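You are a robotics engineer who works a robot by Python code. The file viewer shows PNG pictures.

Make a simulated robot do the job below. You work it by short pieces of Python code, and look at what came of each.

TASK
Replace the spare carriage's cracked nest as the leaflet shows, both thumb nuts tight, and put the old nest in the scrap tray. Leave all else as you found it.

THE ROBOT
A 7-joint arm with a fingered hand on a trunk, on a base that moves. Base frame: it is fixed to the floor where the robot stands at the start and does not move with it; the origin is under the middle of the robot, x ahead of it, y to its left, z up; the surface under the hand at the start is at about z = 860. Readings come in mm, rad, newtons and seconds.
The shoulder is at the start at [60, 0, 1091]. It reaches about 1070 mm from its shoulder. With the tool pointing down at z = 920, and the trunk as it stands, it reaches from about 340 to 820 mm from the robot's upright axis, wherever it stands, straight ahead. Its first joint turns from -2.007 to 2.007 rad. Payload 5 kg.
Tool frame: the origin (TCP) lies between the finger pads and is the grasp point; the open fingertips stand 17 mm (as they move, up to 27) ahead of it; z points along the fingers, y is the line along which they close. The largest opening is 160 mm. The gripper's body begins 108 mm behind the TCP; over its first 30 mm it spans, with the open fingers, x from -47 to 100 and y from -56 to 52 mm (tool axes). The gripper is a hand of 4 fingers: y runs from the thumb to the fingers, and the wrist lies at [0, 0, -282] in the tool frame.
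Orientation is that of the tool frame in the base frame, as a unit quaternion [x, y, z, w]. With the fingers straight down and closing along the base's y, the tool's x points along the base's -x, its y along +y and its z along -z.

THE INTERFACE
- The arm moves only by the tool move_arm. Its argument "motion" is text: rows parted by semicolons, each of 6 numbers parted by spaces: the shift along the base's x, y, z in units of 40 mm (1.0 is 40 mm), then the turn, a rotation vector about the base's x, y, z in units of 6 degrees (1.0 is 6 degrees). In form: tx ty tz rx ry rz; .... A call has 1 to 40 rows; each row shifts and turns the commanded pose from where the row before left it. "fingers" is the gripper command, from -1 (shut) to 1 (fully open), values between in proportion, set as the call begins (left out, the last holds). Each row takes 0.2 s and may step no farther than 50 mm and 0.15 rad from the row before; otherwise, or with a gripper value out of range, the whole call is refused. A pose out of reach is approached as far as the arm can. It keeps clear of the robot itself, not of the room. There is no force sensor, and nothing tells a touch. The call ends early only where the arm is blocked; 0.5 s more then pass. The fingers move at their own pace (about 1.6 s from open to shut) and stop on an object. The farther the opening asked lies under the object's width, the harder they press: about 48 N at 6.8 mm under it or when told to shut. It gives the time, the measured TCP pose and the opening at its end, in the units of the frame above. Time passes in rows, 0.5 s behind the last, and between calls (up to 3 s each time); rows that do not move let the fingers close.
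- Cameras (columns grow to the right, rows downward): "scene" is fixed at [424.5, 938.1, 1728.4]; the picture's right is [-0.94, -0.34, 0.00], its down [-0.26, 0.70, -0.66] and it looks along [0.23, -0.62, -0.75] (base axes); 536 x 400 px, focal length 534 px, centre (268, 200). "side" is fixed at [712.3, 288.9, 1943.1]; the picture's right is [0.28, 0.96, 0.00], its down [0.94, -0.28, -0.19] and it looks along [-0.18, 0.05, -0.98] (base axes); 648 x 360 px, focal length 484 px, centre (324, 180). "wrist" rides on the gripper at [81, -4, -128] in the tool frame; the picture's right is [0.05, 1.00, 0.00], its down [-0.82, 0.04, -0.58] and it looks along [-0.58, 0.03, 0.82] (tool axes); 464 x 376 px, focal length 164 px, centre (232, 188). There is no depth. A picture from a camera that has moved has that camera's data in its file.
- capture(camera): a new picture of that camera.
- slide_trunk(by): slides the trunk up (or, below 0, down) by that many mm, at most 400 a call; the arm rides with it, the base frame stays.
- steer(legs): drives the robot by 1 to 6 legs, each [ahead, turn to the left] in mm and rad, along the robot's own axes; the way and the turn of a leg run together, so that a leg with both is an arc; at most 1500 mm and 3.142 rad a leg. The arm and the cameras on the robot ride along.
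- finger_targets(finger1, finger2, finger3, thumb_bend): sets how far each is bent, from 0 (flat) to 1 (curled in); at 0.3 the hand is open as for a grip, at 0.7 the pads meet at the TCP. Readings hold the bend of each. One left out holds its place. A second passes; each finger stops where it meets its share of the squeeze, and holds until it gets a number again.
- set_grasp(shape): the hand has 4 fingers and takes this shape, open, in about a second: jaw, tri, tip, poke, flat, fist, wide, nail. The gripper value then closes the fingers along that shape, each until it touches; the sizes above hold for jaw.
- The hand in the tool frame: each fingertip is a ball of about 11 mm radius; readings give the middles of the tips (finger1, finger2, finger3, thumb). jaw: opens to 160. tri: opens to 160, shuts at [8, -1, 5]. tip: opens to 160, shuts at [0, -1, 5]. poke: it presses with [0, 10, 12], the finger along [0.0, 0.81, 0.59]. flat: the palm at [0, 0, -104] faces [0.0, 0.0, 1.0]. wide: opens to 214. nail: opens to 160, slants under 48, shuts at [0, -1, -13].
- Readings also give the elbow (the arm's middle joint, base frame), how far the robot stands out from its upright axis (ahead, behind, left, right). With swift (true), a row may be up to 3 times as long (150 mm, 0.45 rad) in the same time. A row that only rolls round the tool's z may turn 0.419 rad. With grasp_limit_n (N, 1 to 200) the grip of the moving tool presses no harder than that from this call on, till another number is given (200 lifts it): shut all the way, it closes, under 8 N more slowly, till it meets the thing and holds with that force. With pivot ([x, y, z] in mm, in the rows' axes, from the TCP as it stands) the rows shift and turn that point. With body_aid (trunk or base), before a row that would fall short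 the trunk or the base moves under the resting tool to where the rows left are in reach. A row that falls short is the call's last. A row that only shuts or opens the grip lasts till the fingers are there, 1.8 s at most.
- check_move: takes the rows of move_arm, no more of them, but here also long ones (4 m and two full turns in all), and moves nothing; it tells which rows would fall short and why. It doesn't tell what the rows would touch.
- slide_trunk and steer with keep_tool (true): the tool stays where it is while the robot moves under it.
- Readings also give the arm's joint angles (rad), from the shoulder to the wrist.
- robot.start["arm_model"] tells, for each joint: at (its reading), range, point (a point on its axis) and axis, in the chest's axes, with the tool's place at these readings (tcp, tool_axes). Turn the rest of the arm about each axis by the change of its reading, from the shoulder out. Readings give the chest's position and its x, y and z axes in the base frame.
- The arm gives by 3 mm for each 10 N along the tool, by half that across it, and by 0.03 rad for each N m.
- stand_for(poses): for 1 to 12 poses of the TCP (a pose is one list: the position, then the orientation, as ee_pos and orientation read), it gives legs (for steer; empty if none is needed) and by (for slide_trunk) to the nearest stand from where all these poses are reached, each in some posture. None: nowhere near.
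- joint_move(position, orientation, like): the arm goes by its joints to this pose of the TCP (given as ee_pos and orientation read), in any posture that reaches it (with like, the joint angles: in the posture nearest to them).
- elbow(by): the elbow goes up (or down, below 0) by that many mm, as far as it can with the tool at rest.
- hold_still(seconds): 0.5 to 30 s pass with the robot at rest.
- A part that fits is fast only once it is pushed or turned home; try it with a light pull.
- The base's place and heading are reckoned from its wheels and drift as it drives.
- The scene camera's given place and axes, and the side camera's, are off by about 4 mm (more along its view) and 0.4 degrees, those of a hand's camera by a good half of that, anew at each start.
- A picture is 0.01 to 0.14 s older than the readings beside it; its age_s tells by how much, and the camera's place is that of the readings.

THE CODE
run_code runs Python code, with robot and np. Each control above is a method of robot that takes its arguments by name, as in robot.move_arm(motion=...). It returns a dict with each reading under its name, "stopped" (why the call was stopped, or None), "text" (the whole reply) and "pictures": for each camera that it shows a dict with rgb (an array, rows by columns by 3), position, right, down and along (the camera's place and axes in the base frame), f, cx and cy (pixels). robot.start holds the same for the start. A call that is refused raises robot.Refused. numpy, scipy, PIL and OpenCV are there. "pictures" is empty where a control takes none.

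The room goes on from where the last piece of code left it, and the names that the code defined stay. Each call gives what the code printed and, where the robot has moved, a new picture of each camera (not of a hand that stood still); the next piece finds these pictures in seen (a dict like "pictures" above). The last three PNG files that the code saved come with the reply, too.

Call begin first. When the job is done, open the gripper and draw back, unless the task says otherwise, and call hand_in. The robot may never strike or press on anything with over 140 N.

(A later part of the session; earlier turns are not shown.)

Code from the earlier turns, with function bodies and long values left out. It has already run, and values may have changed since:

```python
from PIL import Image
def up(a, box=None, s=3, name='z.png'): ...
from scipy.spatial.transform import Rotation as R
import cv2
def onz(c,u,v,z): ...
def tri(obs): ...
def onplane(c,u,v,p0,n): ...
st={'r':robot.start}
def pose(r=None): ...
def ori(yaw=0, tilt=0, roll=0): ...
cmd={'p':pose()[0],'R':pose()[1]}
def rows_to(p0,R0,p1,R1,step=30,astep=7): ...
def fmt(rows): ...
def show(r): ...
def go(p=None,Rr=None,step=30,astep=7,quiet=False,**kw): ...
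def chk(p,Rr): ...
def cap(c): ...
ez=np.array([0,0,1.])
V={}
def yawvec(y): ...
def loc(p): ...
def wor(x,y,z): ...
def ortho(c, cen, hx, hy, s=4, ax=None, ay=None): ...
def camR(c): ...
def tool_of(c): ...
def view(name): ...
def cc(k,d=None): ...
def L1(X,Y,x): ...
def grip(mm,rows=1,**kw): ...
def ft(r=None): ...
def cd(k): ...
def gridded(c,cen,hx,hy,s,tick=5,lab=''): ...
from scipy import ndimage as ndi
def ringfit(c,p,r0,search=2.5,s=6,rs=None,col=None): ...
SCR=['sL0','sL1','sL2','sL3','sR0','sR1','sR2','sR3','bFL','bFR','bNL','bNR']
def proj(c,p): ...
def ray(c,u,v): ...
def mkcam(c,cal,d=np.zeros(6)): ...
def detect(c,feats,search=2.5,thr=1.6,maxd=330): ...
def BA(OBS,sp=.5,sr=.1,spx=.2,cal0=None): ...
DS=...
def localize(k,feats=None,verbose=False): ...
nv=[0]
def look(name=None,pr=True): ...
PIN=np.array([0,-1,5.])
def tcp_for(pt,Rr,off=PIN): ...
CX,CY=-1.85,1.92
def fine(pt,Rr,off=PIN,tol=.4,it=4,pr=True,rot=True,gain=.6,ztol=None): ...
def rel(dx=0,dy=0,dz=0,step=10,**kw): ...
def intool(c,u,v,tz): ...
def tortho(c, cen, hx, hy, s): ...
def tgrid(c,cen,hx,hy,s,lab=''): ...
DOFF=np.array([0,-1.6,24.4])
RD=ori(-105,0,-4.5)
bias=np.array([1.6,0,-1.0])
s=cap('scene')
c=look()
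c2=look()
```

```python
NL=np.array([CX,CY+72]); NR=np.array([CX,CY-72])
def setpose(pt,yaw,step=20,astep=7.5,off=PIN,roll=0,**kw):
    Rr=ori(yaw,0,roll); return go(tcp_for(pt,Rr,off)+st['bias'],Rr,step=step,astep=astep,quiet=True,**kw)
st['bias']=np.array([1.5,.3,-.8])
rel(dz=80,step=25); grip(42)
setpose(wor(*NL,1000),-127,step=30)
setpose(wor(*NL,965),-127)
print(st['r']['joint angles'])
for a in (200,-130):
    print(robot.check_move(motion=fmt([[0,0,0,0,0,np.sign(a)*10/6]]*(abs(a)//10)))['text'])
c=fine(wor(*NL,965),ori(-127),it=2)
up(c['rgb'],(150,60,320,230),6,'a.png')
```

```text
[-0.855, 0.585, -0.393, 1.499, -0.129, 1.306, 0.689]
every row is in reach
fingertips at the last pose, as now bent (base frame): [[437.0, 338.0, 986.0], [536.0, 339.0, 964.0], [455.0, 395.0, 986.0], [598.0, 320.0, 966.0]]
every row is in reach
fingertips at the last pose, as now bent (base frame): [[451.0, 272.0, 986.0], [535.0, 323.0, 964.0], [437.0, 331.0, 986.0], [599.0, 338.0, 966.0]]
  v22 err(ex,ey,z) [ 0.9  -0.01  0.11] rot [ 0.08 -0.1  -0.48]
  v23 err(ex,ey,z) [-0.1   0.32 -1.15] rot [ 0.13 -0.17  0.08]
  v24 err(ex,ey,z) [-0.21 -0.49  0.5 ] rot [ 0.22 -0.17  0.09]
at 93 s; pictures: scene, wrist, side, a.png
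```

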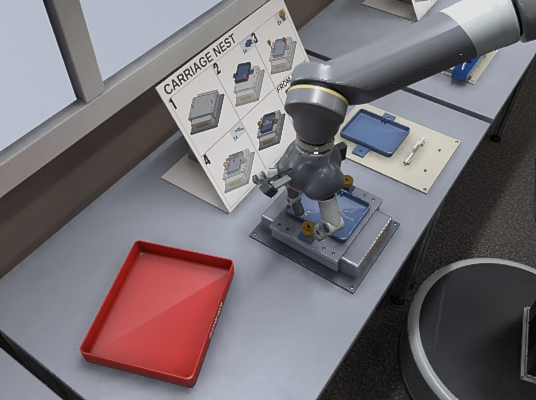

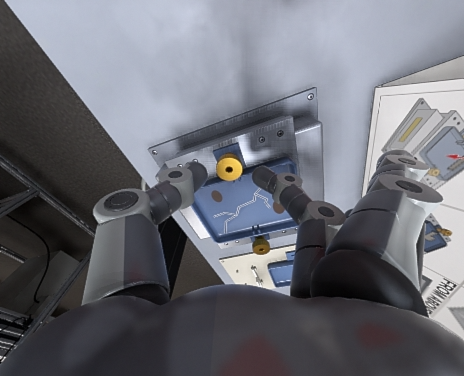

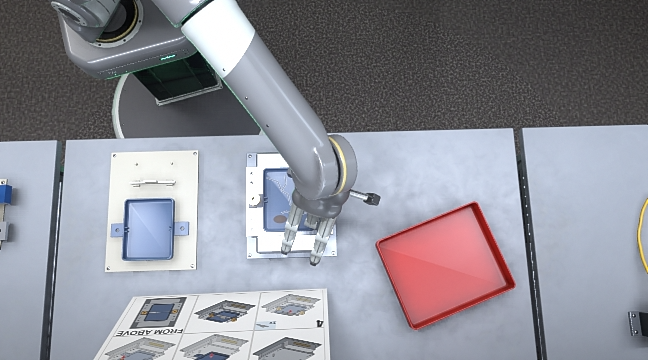

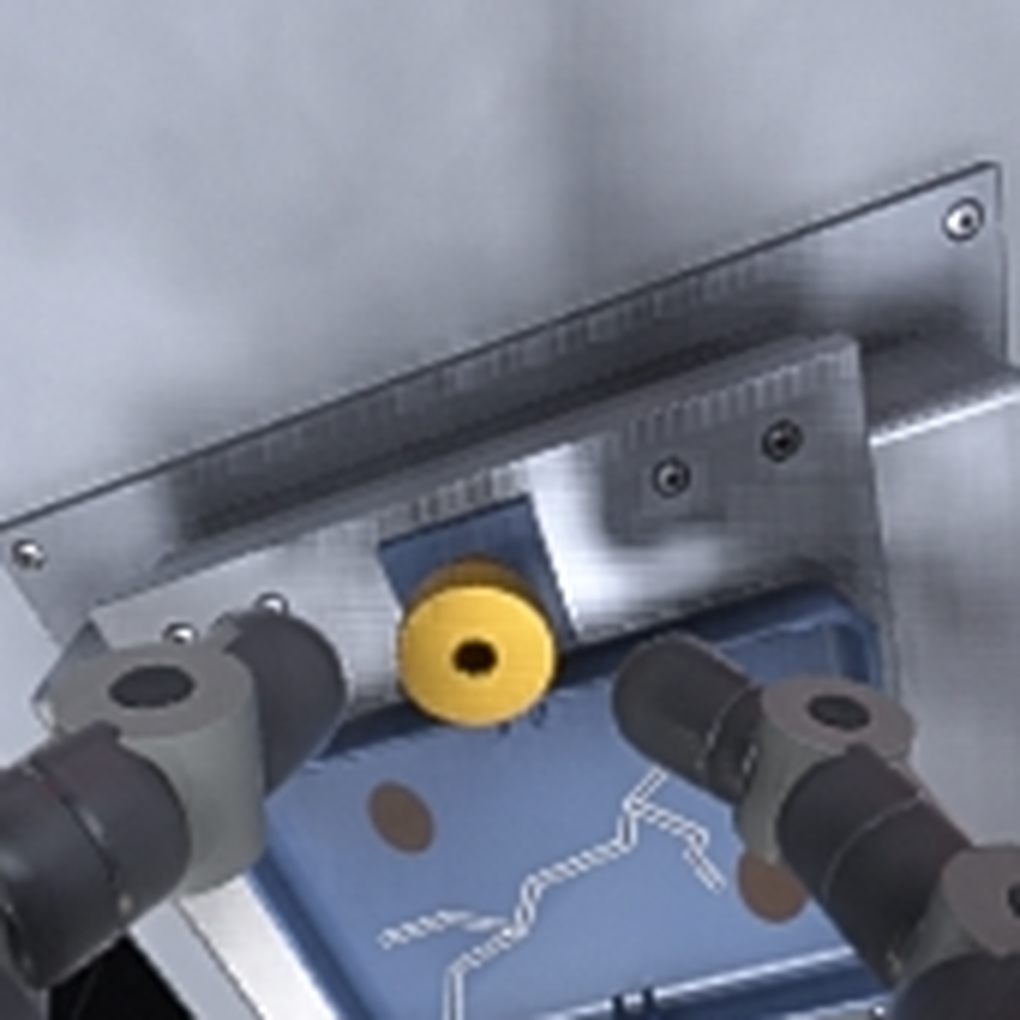

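```python
def nutfit(c,xy,z0,r=14,search=5):
    # centre of the dark bore and of the top's outline, as seen on plane z0; then the height at which the ray meets the stud's axis
    q,sc=ringfit(c,wor(*xy,z0),4,search,rs=[(3.6,1)])
    o=c['position']; d=q-o; a=wor(*xy,0)
    t=((a-o)[:2]@d[:2])/(d[:2]@d[:2]); p=o+d*t
    return p[2],np.cross(d[:2]/np.linalg.norm(d[:2]),(p-a)[:2]),sc
def turn(xy,y0,y1,z0,z1,astep=7.5,**kw):
    n=int(np.ceil(abs(y1-y0)/astep)); rows=[]; p,Rr=cmd['p'],cmd['R']
    base=cmd['p']+cmd['R'].apply(PIN); R0=cmd['R']
    for i in range(1,n+1):
        Rn=R.from_euler('z',(y1-y0)*i/n,degrees=True)*R0; pn=base+ez*(z1-z0)*i/n-Rn.apply(PIN)
        rows.append(np.r_[(pn-p)/40,np.degrees((Rn*Rr.inv()).as_rotvec())/6]); p,Rr=pn,Rn
    for i in range(0,n,40):
        r=robot.move_arm(motion=fmt(rows[i:i+40]),**kw); st['r']=r
        if r['stopped']:
            print(r['text']); cmd['p'],cmd['R']=pose(r); raise RuntimeError('stopped')
    cmd['p'],cmd['R']=p,Rr; return r
for k in ['v22','v23','v24']: print(nutfit(cd(k),NL,951))
grip(37); rel(dz=-17.5,step=6)
c=fine(wor(*NL,947.5),ori(-127),it=2,tol=.6); print(nutfit(c,NL,951))
grip(0,grasp_limit_n=45); robot.hold_still(seconds=.5); c0=look(); ft()
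turn(NL,-127,-83,0,.1,astep=4); c1=look(); ft()
Image.fromarray(np.hstack([x['rgb'][120:230,170:290] for x in (c,c0,c1)])).resize((1440,440),Image.LANCZOS).save('a.png')
Image.fromarray(np.hstack([tgrid(x,[0,0,2],28,28,8) for x in (c,c0,c1)])).save('b.png')
```

```text
(np.float64(951.5359419629627), array(-0.03), np.float64(4.145423804541568))
(np.float64(951.2040731248123), array(0.08), np.float64(3.9712218259973575))
(np.float64(950.6579170614621), array(0.03), np.float64(3.887055112393945))
  v25 err(ex,ey,z) [-0.12 -2.08 -1.14] rot [ 0.24 -0.1   0.  ]
  v26 err(ex,ey,z) [-0.56 -1.85 -0.89] rot [ 0.24  0.08 -0.07]
  v27 err(ex,ey,z) [-0.99 -1.33 -0.75] rot [ 0.12  0.23 -0.37]
(np.float64(950.5122794216289), array(-0.22), np.float64(3.2609439084559644))
v28 n 2 tcp loc [ -1.01  72.59 950.85] -cmd [-1.34  0.92  0.98] rot [-0.26  0.01  0.1 ] d [-0.46 -0.08  0.14]
open 22.5 bend [0.13, 0.67, 0.13, 0.64] tips [[30.3, 112.2, -4.0], [0.2, 18.6, 4.7], [-30.0, 111.8, -4.7], [0.3, -23.8, 2.4]]
v29 n 2 tcp loc [ -0.96  73.38 949.91] -cmd [-1.28  0.95 -0.05] rot [-0.06 -0.09 -0.35] d [ 0.4  -1.19  0.41]
open 22.0 bend [0.27, 0.67, 0.28, 0.64] tips [[30.1, 93.7, 5.2], [0.2, 18.6, 4.7], [-29.9, 93.0, 4.7], [0.3, -23.8, 2.4]]
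at 100 s; pictures: scene, wrist, side, a.png, b.png
```

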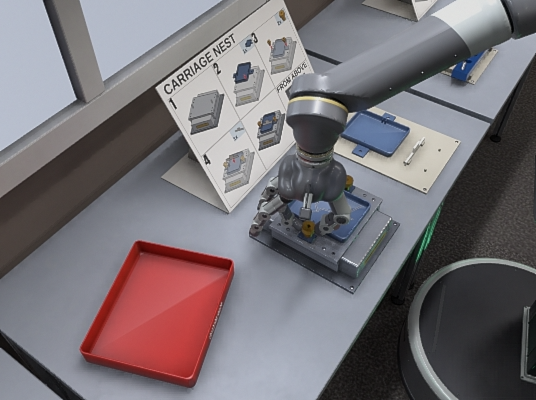

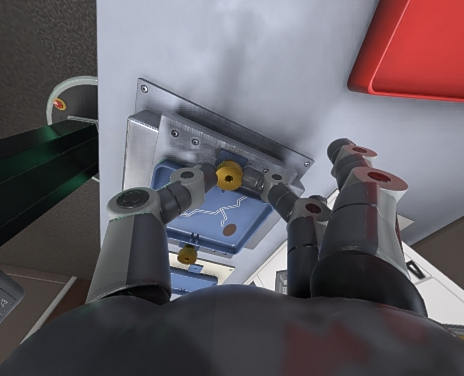

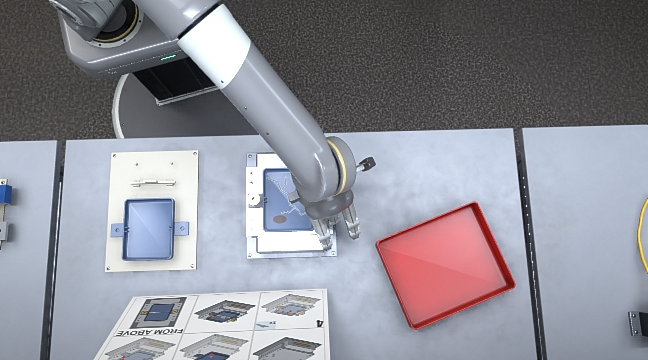

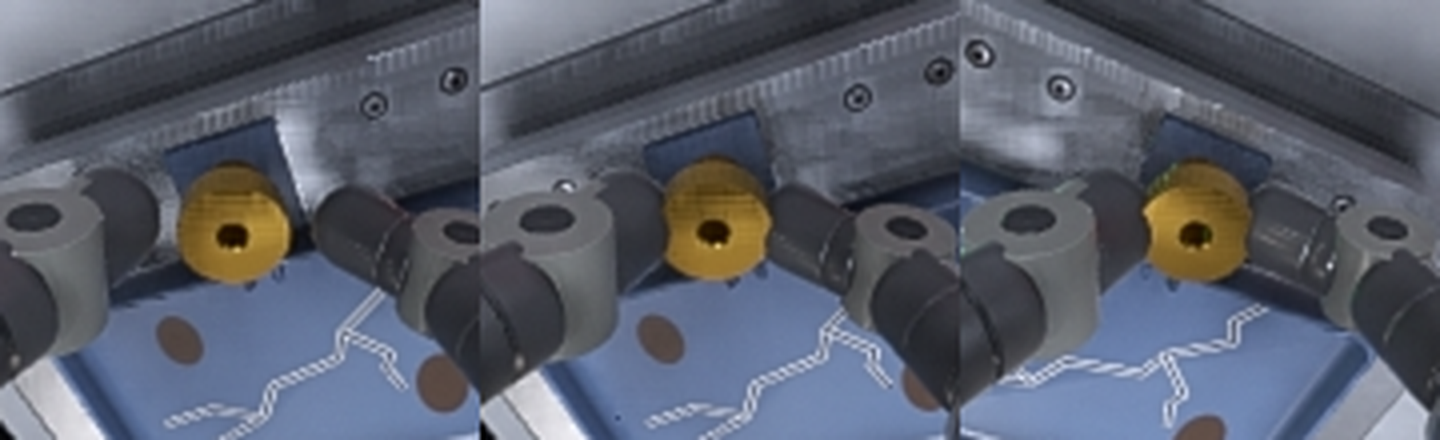

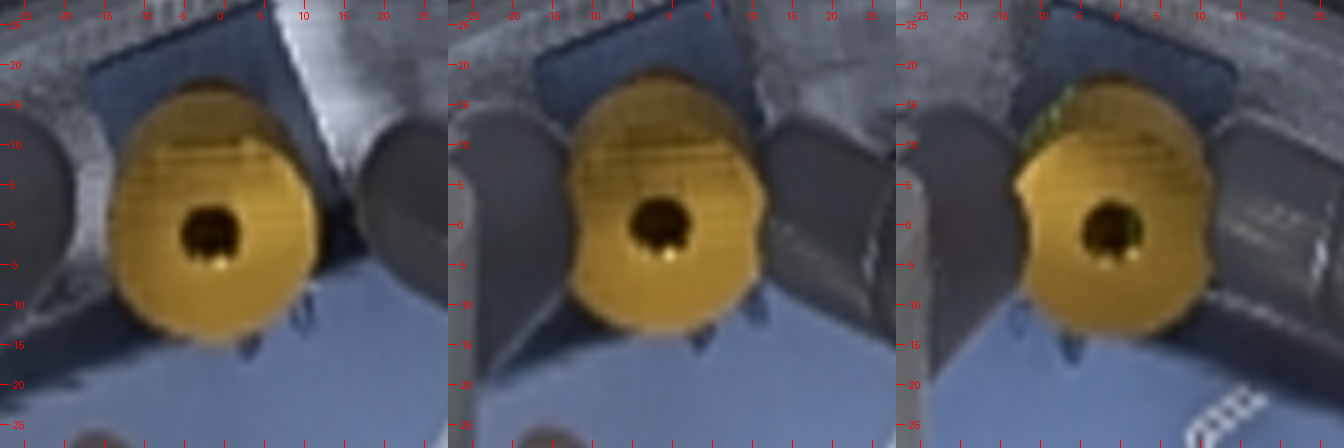

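```python
grip(40); rel(dz=12,step=6)
setpose(wor(*NL,958),-83)
turn(NL,-83,-255,0,0,astep=8.4); print(st['r']['joint angles'])
c=look(); print('nut top',nutfit(c,NL,951))
setpose(wor(*NL,950),-255,step=4); c=look(); print('nut top',nutfit(c,NL,951))
grip(0,grasp_limit_n=25); ft()
r=robot.finger_targets(finger1=0,finger3=0); ft(r); c0=look()
Image.fromarray(np.hstack([tgrid(x,[0,0,2],28,28,8) for x in (c,c0)])).save('b.png')
```

```text
[-1.206, 0.764, -0.958, 1.508, 0.237, 1.435, 2.616]
v30 n 4 tcp loc [ -2.88  75.74 963.54] -cmd [-1.05  1.98  1.34] rot [-0.07 -0.03  0.02] d [-0.74 -0.76 -1.24]
nut top (np.float64(951.1086623242114), array(-0.74), np.float64(2.614025443100013))
v31 n 4 tcp loc [ -3.04  74.01 956.86] -cmd [-1.66  0.35  2.66] rot [-0.12  0.02  0.32] d [ 0.82 -0.47  0.11]
nut top (np.float64(950.8483130807895), array(-0.61), np.float64(2.235603793480782))
open 21.2 bend [0.06, 0.66, 0.06, 0.64] tips [[29.9, 119.9, -10.6], [0.1, 19.1, 5.5], [-29.7, 119.9, -11.1], [0.5, -22.7, 4.2]]
open 138.3 bend [0.0, 0.66, 0.0, 0.65] tips [[30.0, 126.0, -16.1], [0.1, 19.1, 5.5], [-29.2, 125.1, -16.4], [0.5, -22.7, 4.2]]
v32 n 4 tcp loc [ -2.5   74.53 954.99] -cmd [-1.01  0.72  0.79] rot [-0.09 -0.11  0.27] d [ 0.87  0.14 -0.43]
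at 112 s; pictures: scene, wrist, side, b.png
```

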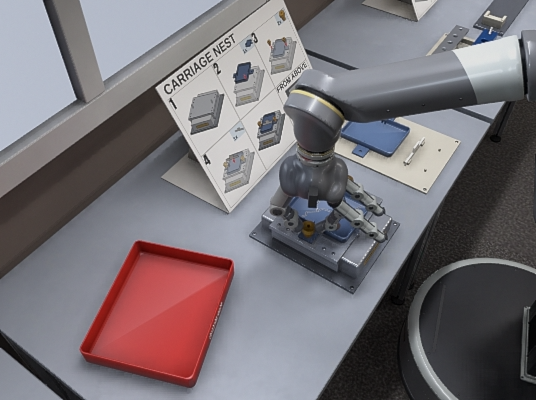

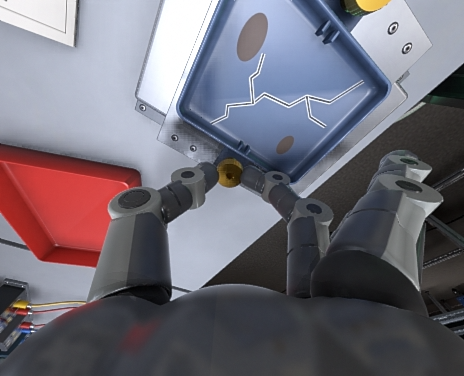

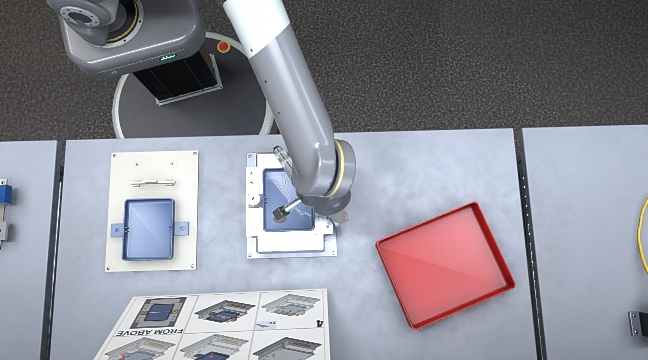

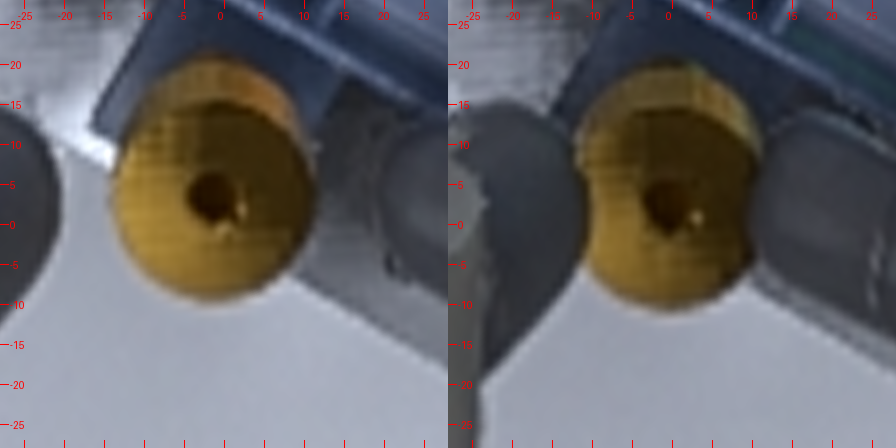

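```python
cs=[c0]
for i in range(4):
    r=turn(NL,0,82,0,.2); print(r['fingertips'][1],r['fingertips'][3],r['joint angles']); cs.append(look()); print('   top',nutfit(cs[-1],NL,951.5))
Image.fromarray(np.hstack([tgrid(x,[0,0,3],24,24,6) for x in cs])).save('b.png')
```

```text
[0.0, 22.3, 5.6] [-0.4, -20.9, 2.3] [-0.983, 0.632, -0.578, 1.517, 0.007, 1.3, 1.405]
v33 n 5 tcp loc [ -3.77  75.21 957.93] -cmd [-3.14  2.43  3.53] rot [-0.03 -0.04  0.31] d [ 0.16 -0.94  0.38]
   top (np.float64(950.1584246716947), array(-0.66), np.float64(1.4916087707977148))
[0.0, 22.3, 5.6] [-0.2, -20.5, 3.4] [-0.763, 0.579, -0.26, 1.517, -0.187, 1.26, 0.129]
v34 n 5 tcp loc [ -3.57  72.54 957.02] -cmd [-4.52 -1.17  2.42] rot [0.05 0.14 0.26] d [ 0.58 -0.45 -0.09]
   top (np.float64(951.0812184606866), array(-0.13), np.float64(3.250608171429411))
[0.0, 22.3, 5.6] [-0.2, -20.5, 3.4] [-0.529, 0.567, 0.066, 1.513, -0.384, 1.25, -1.161]
v35 n 8 tcp loc [ -0.72  72.17 957.23] -cmd [-1.02 -3.27  2.43] rot [-0.03  0.08  0.28] d [-0.33 -0.44 -0.26]
   top (np.float64(950.8108325698278), array(-0.24), np.float64(1.53243325803525))
[0.0, 22.3, 5.6] [-0.2, -20.5, 3.4] [-0.333, 0.586, 0.344, 1.517, -0.562, 1.258, -2.468]
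v36 n 2 tcp loc [ -0.    73.73 958.62] -cmd [ 1.19 -1.26  3.62] rot [ 0.22 -0.32  0.04] d [-0.16 -1.11 -0.1 ]
   top (np.float64(951.9999800203966), array(0.33), np.float64(2.5747002830999546))
at 122 s; pictures: scene, wrist, side, b.png
```

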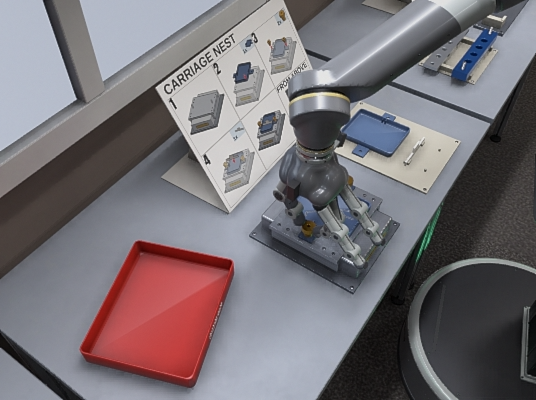

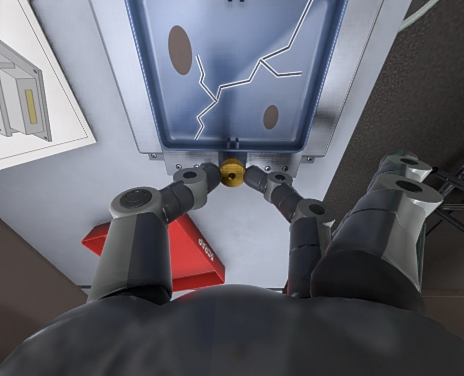

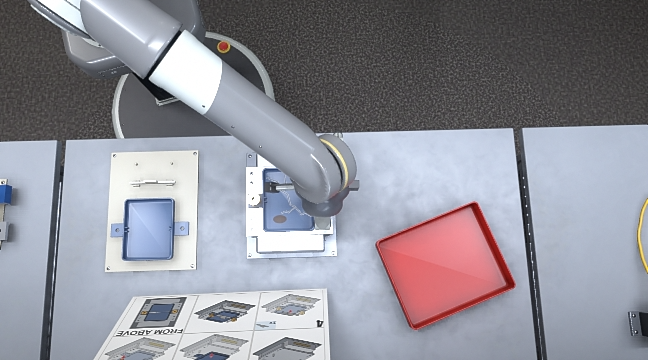

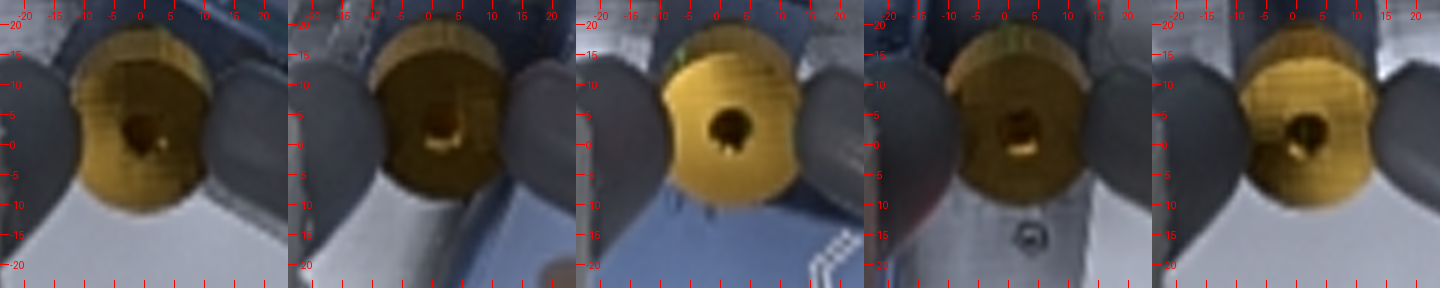

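```python
def chroma(im):
    im=im.astype(np.float32); return (im[...,0]-im[...,2])/(im[...,0]+im[...,2]+30)
def topfit(c,xy,z0,rng=7,r=13.0,half=75):
    # fit the far half of the head's top outline; unknown: height and sideways offset
    ch=cv2.resize(chroma(c['rgb']),None,fx=1,fy=1); a=wor(*xy,0); d=a-c['position']; d[2]=0; d/=np.linalg.norm(d); t=np.array([-d[1],d[0],0])
    th=np.radians(np.linspace(-half,half,41)); dirs=np.cos(th)[:,None]*d+np.sin(th)[:,None]*t
    best=(-9,0,0)
    for z in np.arange(z0-rng,z0+rng,.1):
        for s in np.arange(-2,2.01,.2):
            cen=a+ez*z+t*s
            ui=proj(c,cen+dirs*(r-.7))-.5; uo=proj(c,cen+dirs*(r+.7))-.5
            v=(ndi.map_coordinates(ch,[ui[:,1],ui[:,0]],order=1)-ndi.map_coordinates(ch,[uo[:,1],uo[:,0]],order=1)).mean()
            if v>best[0]: best=(v,z,s)
    return np.array([best[1],best[2],best[0]])
for k in ['c2','k0','k7','t1','v22','v23','v24','v30','v31']: print(k,topfit(cd(k),NL,952,4),topfit(cd(k),NR,952,4))
grip(42); rel(dz=40,step=10)
setpose(wor(*NL,1005),-15,astep=8.4)
def slant(name=None):
    go(wor(10,0,1012),ori(-15,-40),quiet=True); return look(name)
c=slant(); print(topfit(c,NL,953),topfit(c,NR,953))
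up(c['rgb'],(120,50,350,160),6,'a.png')
```

```text
c2 [950.6   -0.4    0.14] [950.4   -0.     0.15]
k0 [949.7   -0.     0.25] [948.7   -0.2    0.21]
k7 [949.9    0.2    0.17] [950.4   -0.4    0.16]
t1 [950.7   -0.2    0.14] [950.5    0.2    0.16]
v22 [954.    -0.2    0.22] [949.8   -0.     0.12]
v23 [953.9   -0.2    0.21] [950.2   -0.     0.12]
v24 [953.3   -0.4    0.22] [949.9   -0.2    0.12]
v30 [950.1   -0.8    0.21] [948.    -1.     0.03]
v31 [949.9   -0.4    0.23] [948.    -1.2    0.03]
v37 n 5 tcp loc [   8.09   -0.49 1012.07] -cmd [-1.97  0.02  0.07] rot [ 0.08 -0.07 -0.09] d [-0.48  0.23 -0.26]
[951.7   -0.2    0.14] [950.6    0.2    0.16]
at 129 s; pictures: scene, wrist, side, a.png
```

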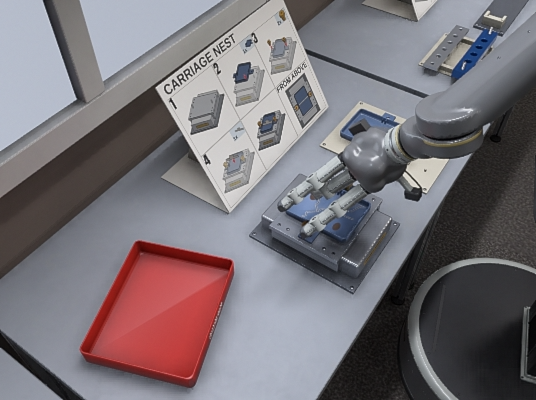

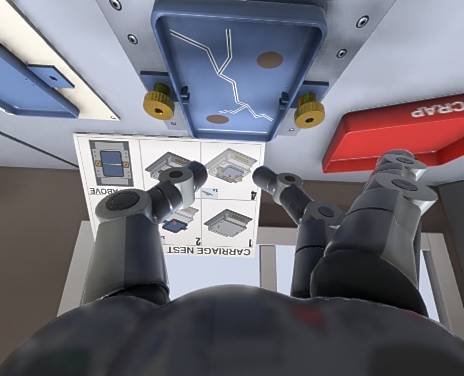

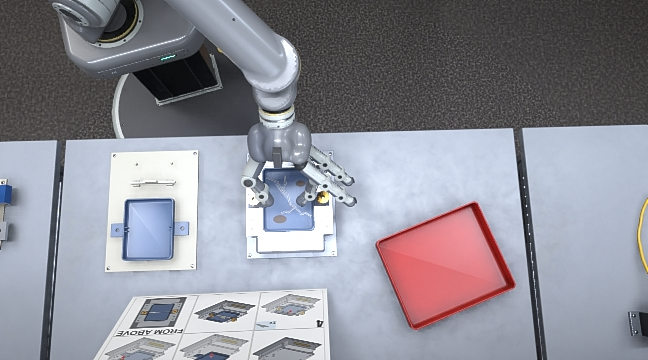

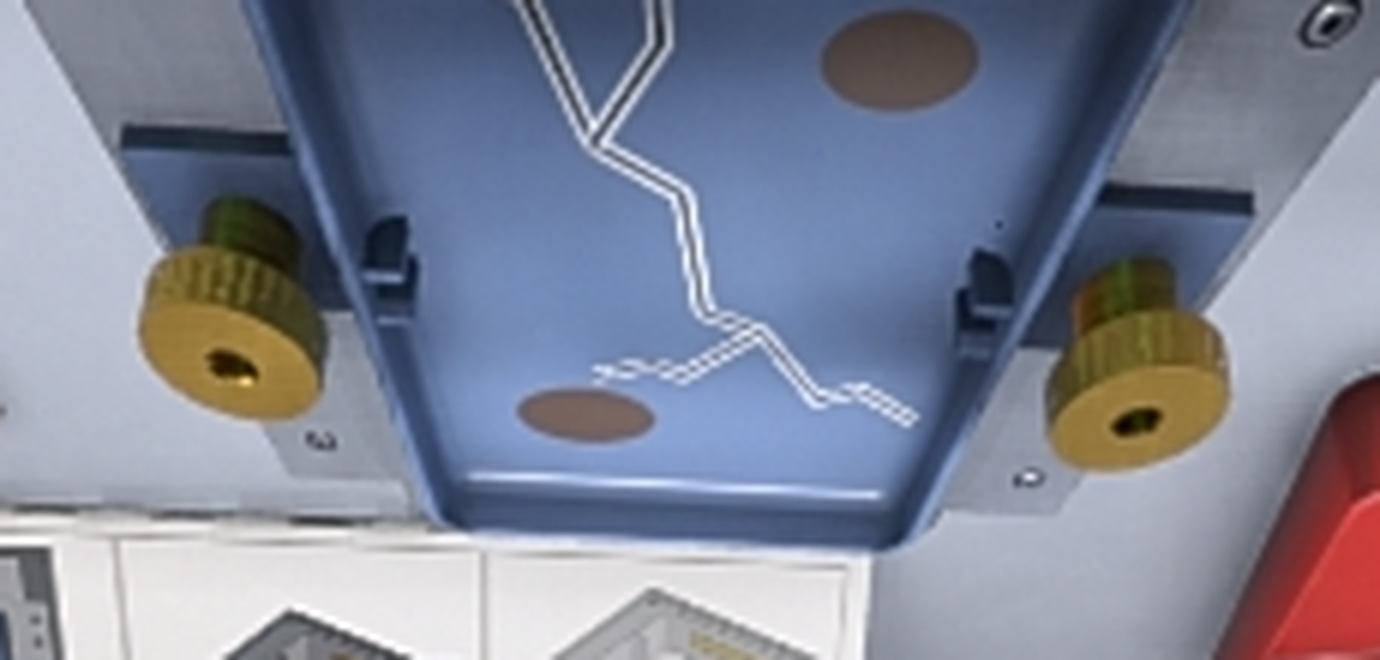

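```python
def pinch(n=25):
    grip(0,grasp_limit_n=n); o=st['r']['opening']; r=robot.finger_targets(finger1=0,finger3=0); st['r']=r; return o
def gap(): f=np.array(st['r']['fingertips']); return np.linalg.norm(f[1]-f[3])-22
def unscrew(xy,top,ya=-255,yb=73,pull=4,n=25,zmin=949.3):
    zg=max(zmin,top-4.5)
    setpose(wor(*xy,zg+6),ya,astep=8.4)
    setpose(wor(*xy,zg-.7),ya,step=4)
    o=pinch(n); c0=look(pr=False)
    turn(xy,ya,yb,0,(yb-ya)/360,astep=8.3); c1=look(pr=False); t1=nutfit(c1,xy,top+1)
    g=gap()
    rel(dz=pull,step=2); c2=look(pr=False); t2=nutfit(c2,xy,top+1+pull/2)
    print('open %.1f gap %.1f'%(o,g),'tcp z %.1f %.1f %.1f'%(c0['tp'][2],c1['tp'][2],c2['tp'][2]),'cmd %.1f'%cmd['p'][2],'top %.1f -> pulled %.1f'%(t1[0],t2[0]),'(%.1f %.1f)'%(t1[2],t2[2]))
    return c0,c1,c2,t1[0],t2[0]
def release(pull=4,up=6):
    if pull: rel(dz=-pull,step=2)
    grip(41); rel(dz=up,step=6)
go(tcp_for(wor(*NL,1005),ori(-15)),ori(-15),quiet=True)
setpose(wor(*NL,975),-135,astep=8.4)
topL=952.1; strip=[]
for i in range(2):
    c0,c1,c2,t1,t2=unscrew(NL,topL); strip.append(np.hstack([tgrid(x,[0,0,2],24,24,6) for x in (c0,c1,c2)])); topL+=.91
    if t2-t1>2.2: print('may be free'); break
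    release()
Image.fromarray(np.vstack(strip)).save('b.png')
```

```text
open 28.0 gap 9.8 tcp z 953.7 956.6 956.5 cmd 957.7 top 953.9 -> pulled 952.2 (2.4 2.3)
open 26.8 gap 20.2 tcp z 953.0 953.7 954.4 cmd 957.7 top 951.7 -> pulled 966.4 (1.1 1.3)
may be free
at 160 s; pictures: scene, wrist, side, b.png
```

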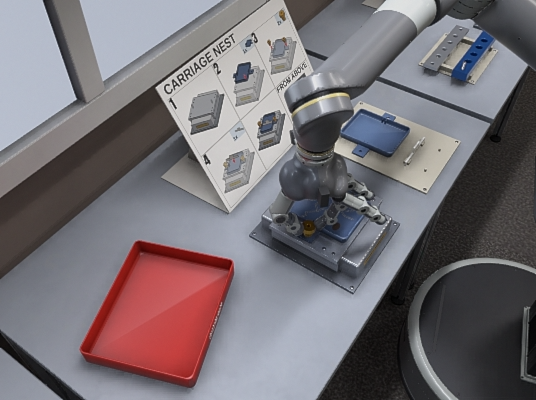

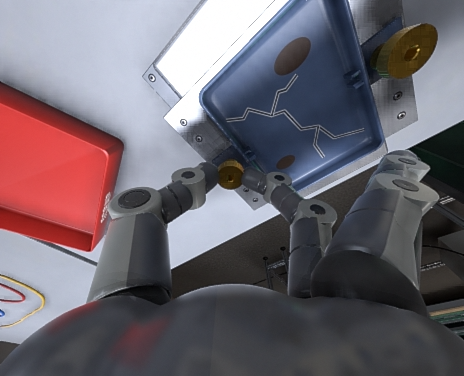

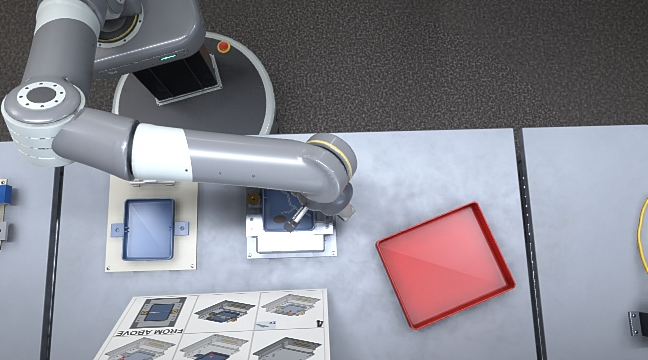

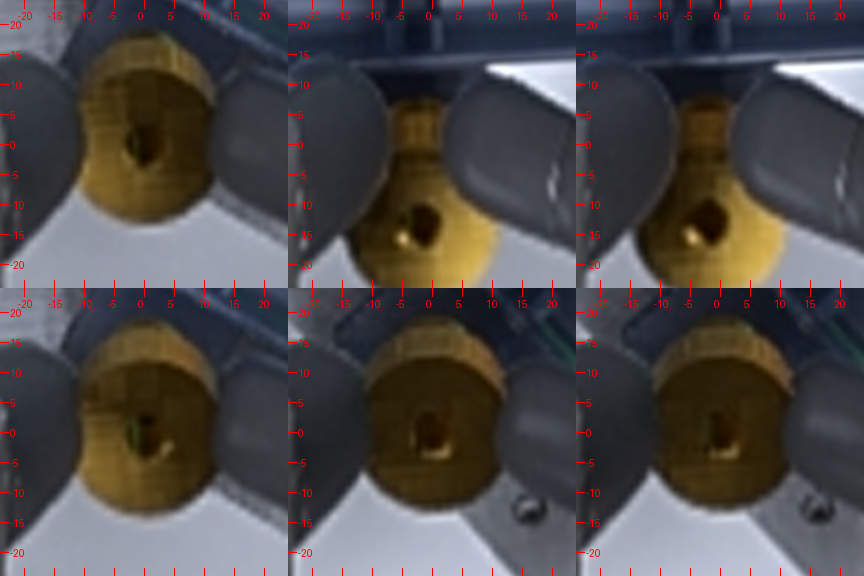

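```python
print(st['r']['text'])
for k in ['v%d'%i for i in range(38,nv[0]+1)]:
    c=cd(k); M=c['tR'].as_matrix(); print(k,'tcp',loc(c['tp']),'cmd',loc(V[k]['cp']),'yaw',np.degrees(np.arctan2(-M[1,0],-M[0,0])),'zaxis',M[:,2],'d',DS[k])
Image.fromarray(np.vstack([np.hstack([V['v%d'%i]['rgb'] for i in (38,39,40)]),np.hstack([V['v%d'%i]['rgb'] for i in (41,42,43)])])).save('a.png')
```

```text
time_s: 159.6
ee_pos: [565.3, 330.9, 954.3]
orientation: [0.879, -0.476, 0.0, 0.001]
opening: 137.3
shape: fingers
bend: [0.0, 0.66, 0.0, 0.65]
fingertips: [[29.8, 126.1, -15.7], [0.6, 20.3, 3.9], [-29.6, 125.8, -15.0], [-0.6, -21.9, 2.9]]
joint angles: [0.192, 1.042, 1.354, 1.518, -1.538, 1.693, -3.009]
elbow: [398.1, -26.5, 1280.1]
joints allow a turn about the tool's z of: [6.109, 0.0]
trunk travel left (down, up): [-700.0, 290.0]
robot x, y, heading: [3.7, -1.9, 0.001]
stands out: [639.0, 302.0, 398.0, 345.0]
chest position: [1.1, 0.4, 1090.2]
chest axes: [[1.0, 0.0001, -0.0005], [-0.0001, 1.0, -0.0007], [0.0005, 0.0007, 1.0]]
v38 tcp [ -1.44  73.97 953.7 ] cmd [ -1.34  74.1  952.8 ] yaw 104.92123600431651 zaxis [ 0.01 -0.   -1.  ] d [ 0.05 -0.25 -0.19  0.02 -0.02  0.11]
v39 tcp [ -4.1   60.37 956.6 ] cmd [ -1.48  74.63 953.71] yaw 72.15431944677961 zaxis [-0.01 -0.01 -1.  ] d [0. 0. 0. 0. 0. 0.]
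v40 tcp [ -3.62  59.72 956.46] cmd [ -1.48  74.63 957.71] yaw 72.31798621807341 zaxis [-0.01 -0.01 -1.  ] d [0. 0. 0. 0. 0. 0.]
v41 tcp [ -1.45  74.4  953.  ] cmd [ -1.34  74.1  952.8 ] yaw 104.71282901021901 zaxis [ 0. -0. -1.] d [ 0.55 -0.82  0.04  0.01 -0.02  0.09]
v42 tcp [ -1.87  74.45 953.73] cmd [ -1.48  74.63 953.71] yaw 123.60750437200342 zaxis [-0.  0. -1.] d [-0.01 -1.51 -0.88  0.07 -0.02  0.03]
v43 tcp [ -1.63  74.2  954.42] cmd [ -1.48  74.63 957.71] yaw 123.32076407138628 zaxis [-0.  0. -1.] d [-0.16 -1.21  1.21  0.04 -0.01  0.21]
at 160 s; pictures: a.png
```

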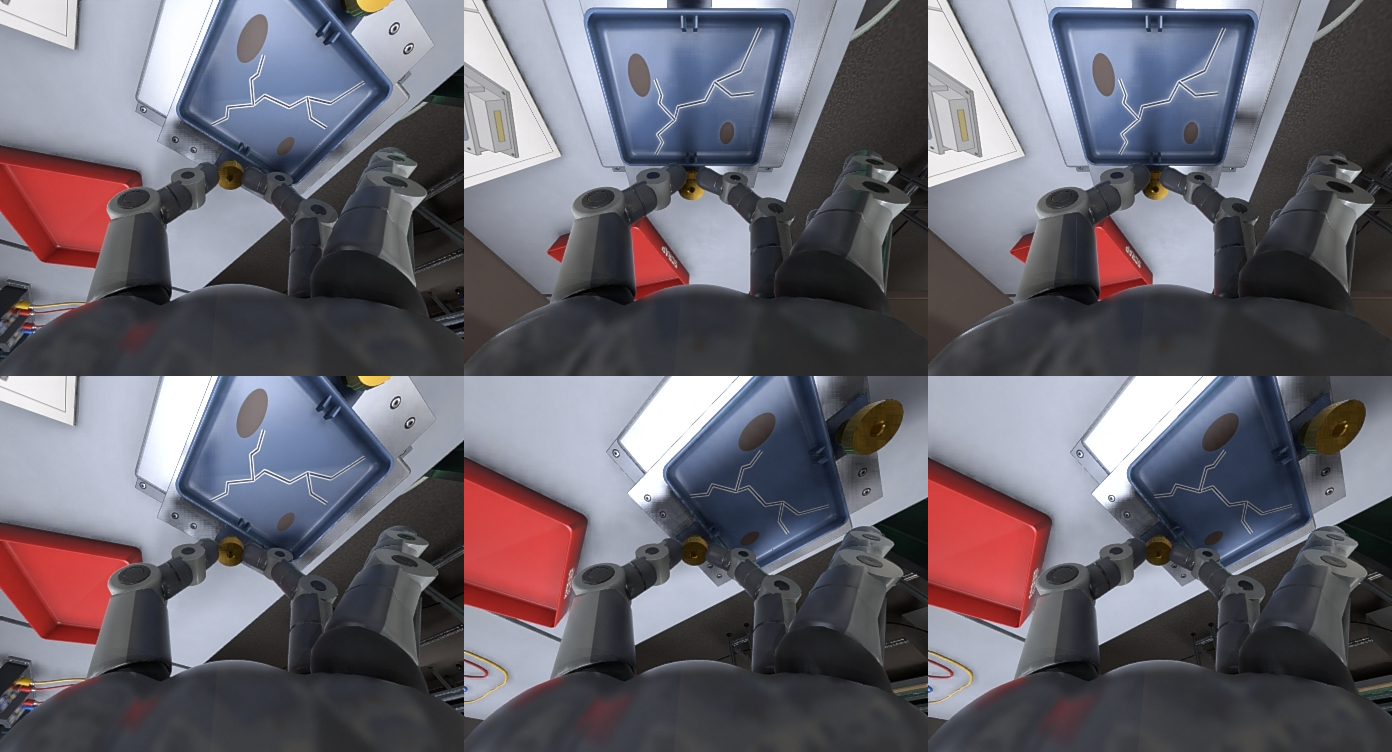

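```python
grip(42); r=robot.move_arm(motion=fmt([[0,0,.25,0,0,0]]*4)); st['r']=r
def yawof(Rr): M=Rr.as_matrix(); return np.degrees(np.arctan2(-M[1,0],-M[0,0]))
c=look(); y=yawof(c['tR']); cmd['p']=c['tp'].copy(); cmd['R']=ori(y); st['yaw']=y; print(y)
def roll(deg,astep=6,**kw):
    n=int(np.ceil(abs(deg)/astep)); 
    for i in range(0,n,40):
        r=robot.move_arm(motion=fmt([[0,0,0,0,0,deg/n/6]]*min(40,n-i)),**kw); st['r']=r
    cmd['R']=R.from_euler('z',deg,degrees=True)*cmd['R']; st['yaw']+=deg
    e=np.degrees((pose(r)[1]*cmd['R'].inv()).magnitude())
    if r['stopped'] or e>4: print(r['text']); raise RuntimeError('roll short %.1f'%e)
    return r
for i in range(6):
    r=roll(-45,7.5); print(r['joint angles'],r['elbow'],pose(r)[0]-cmd['p'])
```

```text
v44 n 5 tcp loc [ -1.21  73.24 958.05] -cmd [-0.1  -1.41  0.34] rot [ 0.13 -0.05 50.07] d [ 0.53 -0.46  0.56]
123.06963272103492
[0.192, 1.016, 1.333, 1.524, -1.501, 1.663, -2.222] [395.9, -26.0, 1286.6] [-0.29  0.24 -0.95]
[0.183, 1.011, 1.325, 1.518, -1.501, 1.667, -1.438] [393.6, -24.0, 1288.8] [ 0.91 -0.06  0.55]
[0.175, 0.997, 1.3, 1.51, -1.471, 1.658, -0.667] [392.1, -18.6, 1291.3] [ 0.11  0.34 -1.85]
[0.168, 0.984, 1.279, 1.51, -1.443, 1.642, 0.117] [389.1, -16.7, 1297.2] [-0.59 -2.26 -2.25]
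time_s: 169.7
ee_pos: [563.0, 311.9, 956.7]
orientation: [0.726, 0.687, -0.016, 0.008]
opening: 44.3
shape: tip
bend: [0.01, 0.58, 0.01, 0.59]
fingertips: [[29.4, 125.0, -15.3], [-0.4, 34.5, 6.9], [-29.7, 125.2, -14.9], [0.0, -34.3, 3.8]]
joint angles: [0.171, 0.958, 1.25, 1.518, -1.422, 1.651, 0.728]
elbow: [385.3, -18.2, 1302.2]
joints allow a turn about the tool's z of: [2.094, -3.84]
trunk travel left (down, up): [-700.0, 290.0]
robot x, y, heading: [3.7, -1.9, 0.001]
stands out: [705.0, 302.0, 425.0, 345.0]
chest position: [-0.7, -5.1, 1091.7]
chest axes: [[1.0, -0.0003, 0.0004], [0.0003, 1.0, 0.0045], [-0.0004, -0.0045, 1.0]]
Traceback (most recent call last):
  File "code32", line 14, in <module>
    r=roll(-45,7.5); print(r['joint angles'],r['elbow'],pose(r)[0]-cmd['p'])
  File "code32", line 11, in roll
    if r['stopped'] or e>4: print(r['text']); raise RuntimeError('roll short %.1f'%e)
                                              ^^^^^^^^^^^^^^^^^^^^^^^^^^^^^^^^^^^^^^^
RuntimeError: roll short 9.0
at 170 s; pictures: scene, wrist, side
```

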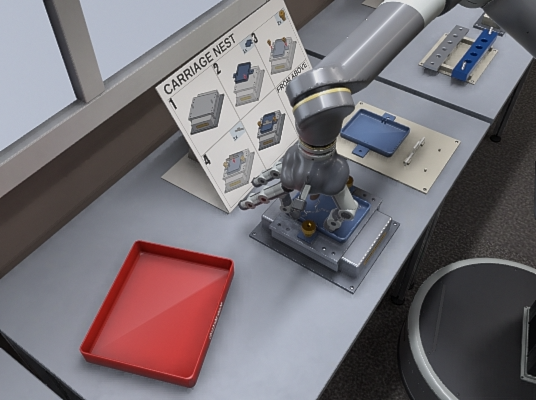

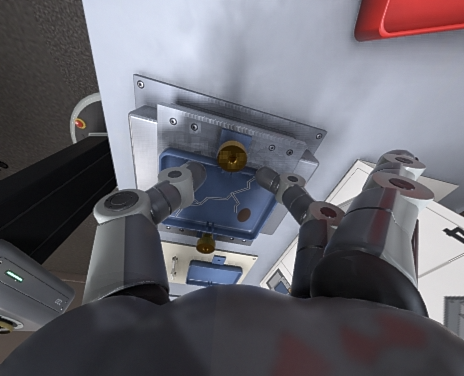

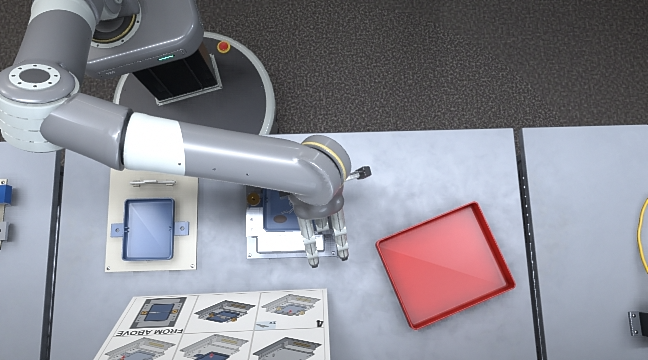

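```python
up(seen['scene']['rgb'],(270,160,390,260),8,'a.png'); up(seen['wrist']['rgb'],(150,110,320,230),6,'b.png')
r=robot.move_arm(motion=fmt([[0,0,0,0,0,5/6]]*5)); st['r']=r; print(pose(r)[0],yawof(pose(r)[1]),r['chest position'])
r=robot.move_arm(motion=fmt([[0,0,0,0,0,4/6]]*3)); st['r']=r; print(pose(r)[0],yawof(pose(r)[1]),r['chest position'])
r=robot.move_arm(motion=fmt([[0,0,.125,0,0,0]]*8)); st['r']=r; print(r['text'])
```

```text
[565.3 325.5 955.7] -75.93638445054053 [0.9, -1.3, 1091.7]
[563.5 328.3 957.5] -64.83663110675042 [-0.3, -0.9, 1092.9]
time_s: 174.4
ee_pos: [565.4, 328.6, 998.0]
orientation: [0.537, 0.843, -0.004, 0.001]
opening: 41.7
shape: tip
bend: [0.01, 0.59, 0.02, 0.59]
fingertips: [[29.4, 125.0, -15.3], [-0.5, 32.2, 6.2], [-29.7, 125.2, -14.9], [-0.1, -32.4, 4.7]]
joint angles: [0.169, 0.929, 1.299, 1.468, -1.417, 1.709, 0.194]
elbow: [376.8, -13.4, 1314.2]
joints allow a turn about the tool's z of: [2.793, -3.142]
trunk travel left (down, up): [-700.0, 290.0]
robot x, y, heading: [3.7, -1.9, 0.001]
stands out: [709.0, 302.0, 429.0, 345.0]
chest position: [-0.3, -0.1, 1091.5]
chest axes: [[1.0, 0.0, -0.0001], [0.0, 1.0, -0.0002], [0.0001, 0.0002, 1.0]]
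at 174 s; pictures: scene, wrist, side, a.png, b.png
```

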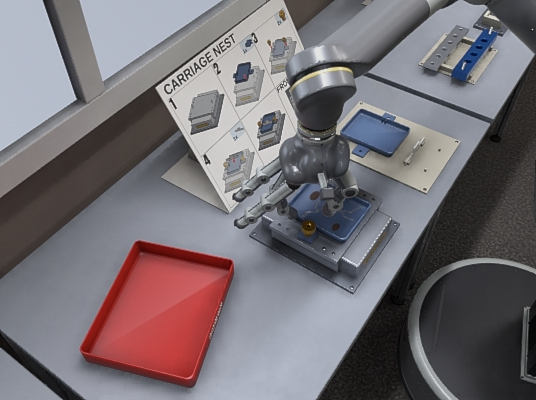

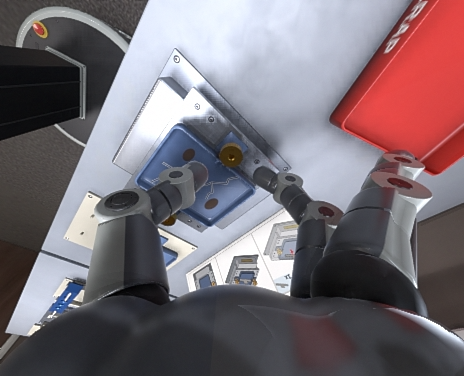

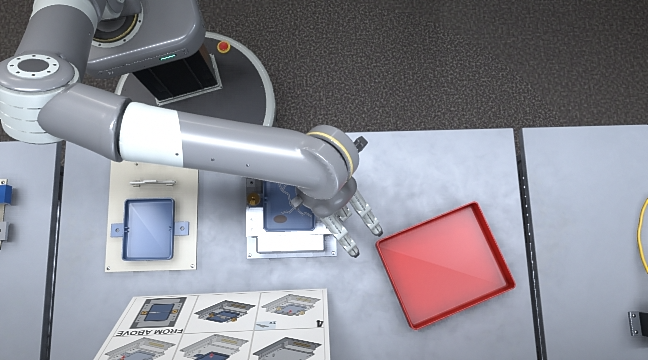

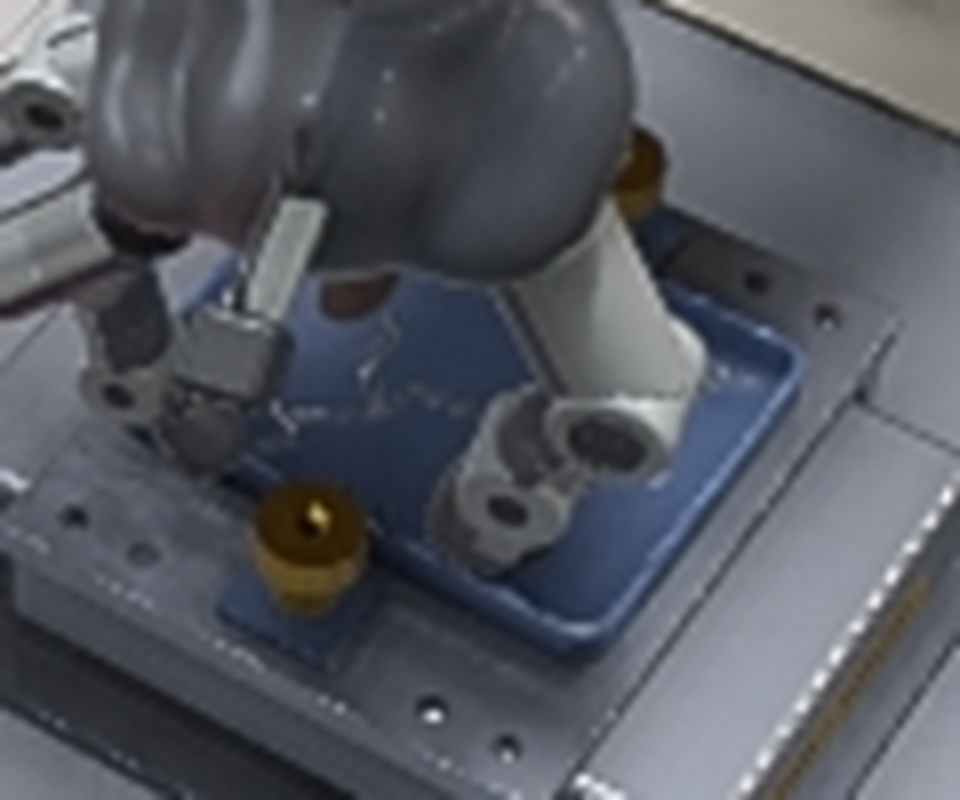

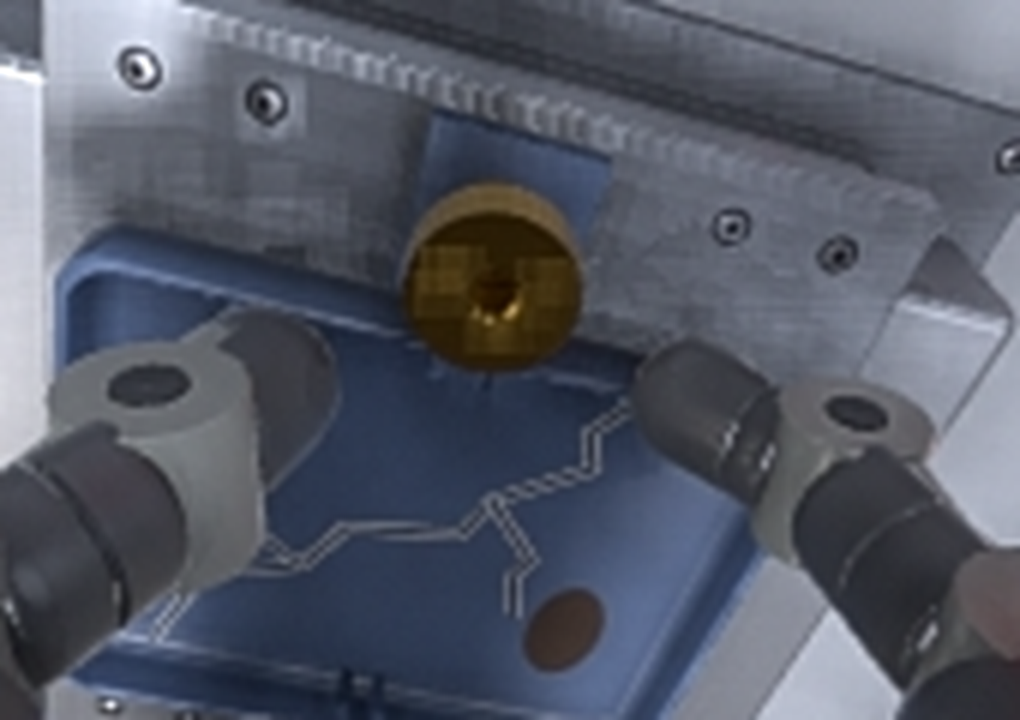

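```python
r=robot.elbow(by=130); st['r']=r; print(r['joint angles'],r['elbow'],r['ee_pos'])
c=look(); st['yaw']=yawof(c['tR']); cmd['p']=c['tp'].copy(); cmd['R']=ori(st['yaw']); st['bias']=np.zeros(3)
def guard(r,ptol=5,atol=3):
    p,Rr=pose(r); e=p-cmd['p']; a=np.degrees((Rr*cmd['R'].inv()).magnitude())
    if r['stopped'] or np.linalg.norm(e)>ptol or a>atol:
        print(r['text']); raise RuntimeError('off by %s mm, %.1f deg'%(e,a))
_go=go
def go(p=None,Rr=None,step=30,astep=7,quiet=True,ptol=6,**kw):
    if Rr is not None:
        assert np.degrees((Rr*cmd['R'].inv()).magnitude())<125,'turn too large'
        st['yaw']+=(yawof(Rr)-yawof(cmd['R'])+180)%360-180
    r=_go(p,Rr,step,astep,quiet,**kw); guard(r,ptol); return r
def roll(deg,astep=6,ptol=5,**kw):
    n=int(np.ceil(abs(deg)/astep-1e-6))
    if n==0: return st['r']
    for i in range(0,n,40):
        r=robot.move_arm(motion=fmt([[0,0,0,0,0,deg/n/6]]*min(40,n-i)),**kw); st['r']=r
    cmd['R']=R.from_euler('z',deg,degrees=True)*cmd['R']; st['yaw']+=deg
    guard(r,ptol); return r
def toyaw(y,astep=12): return roll(y-st['yaw'],astep)
def room(): 
    v=st['r'].get("joints allow a turn about the tool's z of"); return v
go(wor(*NL,1010),ori(st['yaw'])); toyaw(-15); print(st['r']['joint angles'],room())
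c=slant(); print(topfit(c,NL,953),topfit(c,NR,953)); up(c['rgb'],(120,0,350,160),6,'a.png')
go(wor(*NL,1010),ori(-15)); c=look(); print(st['r']['joint angles'],room())
```

```text
[-0.281, 0.564, 0.428, 1.466, -0.635, 1.382, -0.082] [283.0, 80.6, 1397.3] [565.2, 329.5, 996.2]
v45 n 3 tcp loc [ -1.63  72.81 996.89] -cmd [-0.52 -0.31 38.83] rot [-0.11  0.19 36.99] d [-0.22 -0.47  0.98]
[-0.192, 0.579, 0.571, 1.452, -0.735, 1.428, -0.916] [5.76, -2.269]
v46 n 4 tcp loc [  10.94    0.66 1012.55] -cmd [1.08 0.39 0.55] rot [-0.22 -0.15 -0.06] d [-0.6   0.29 -0.64]
[952.7   -0.2    0.15] [950.6    0.2    0.16]
v47 n 7 tcp loc [  -1.7    74.26 1011.17] -cmd [0.23 0.29 1.17] rot [-0.17 -0.1   0.46] d [ 0.05 -0.14  0.03]
[-0.213, 0.571, 0.538, 1.449, -0.712, 1.426, -0.935] [5.76, -2.269]
at 182 s; pictures: scene, wrist, side, a.png
```

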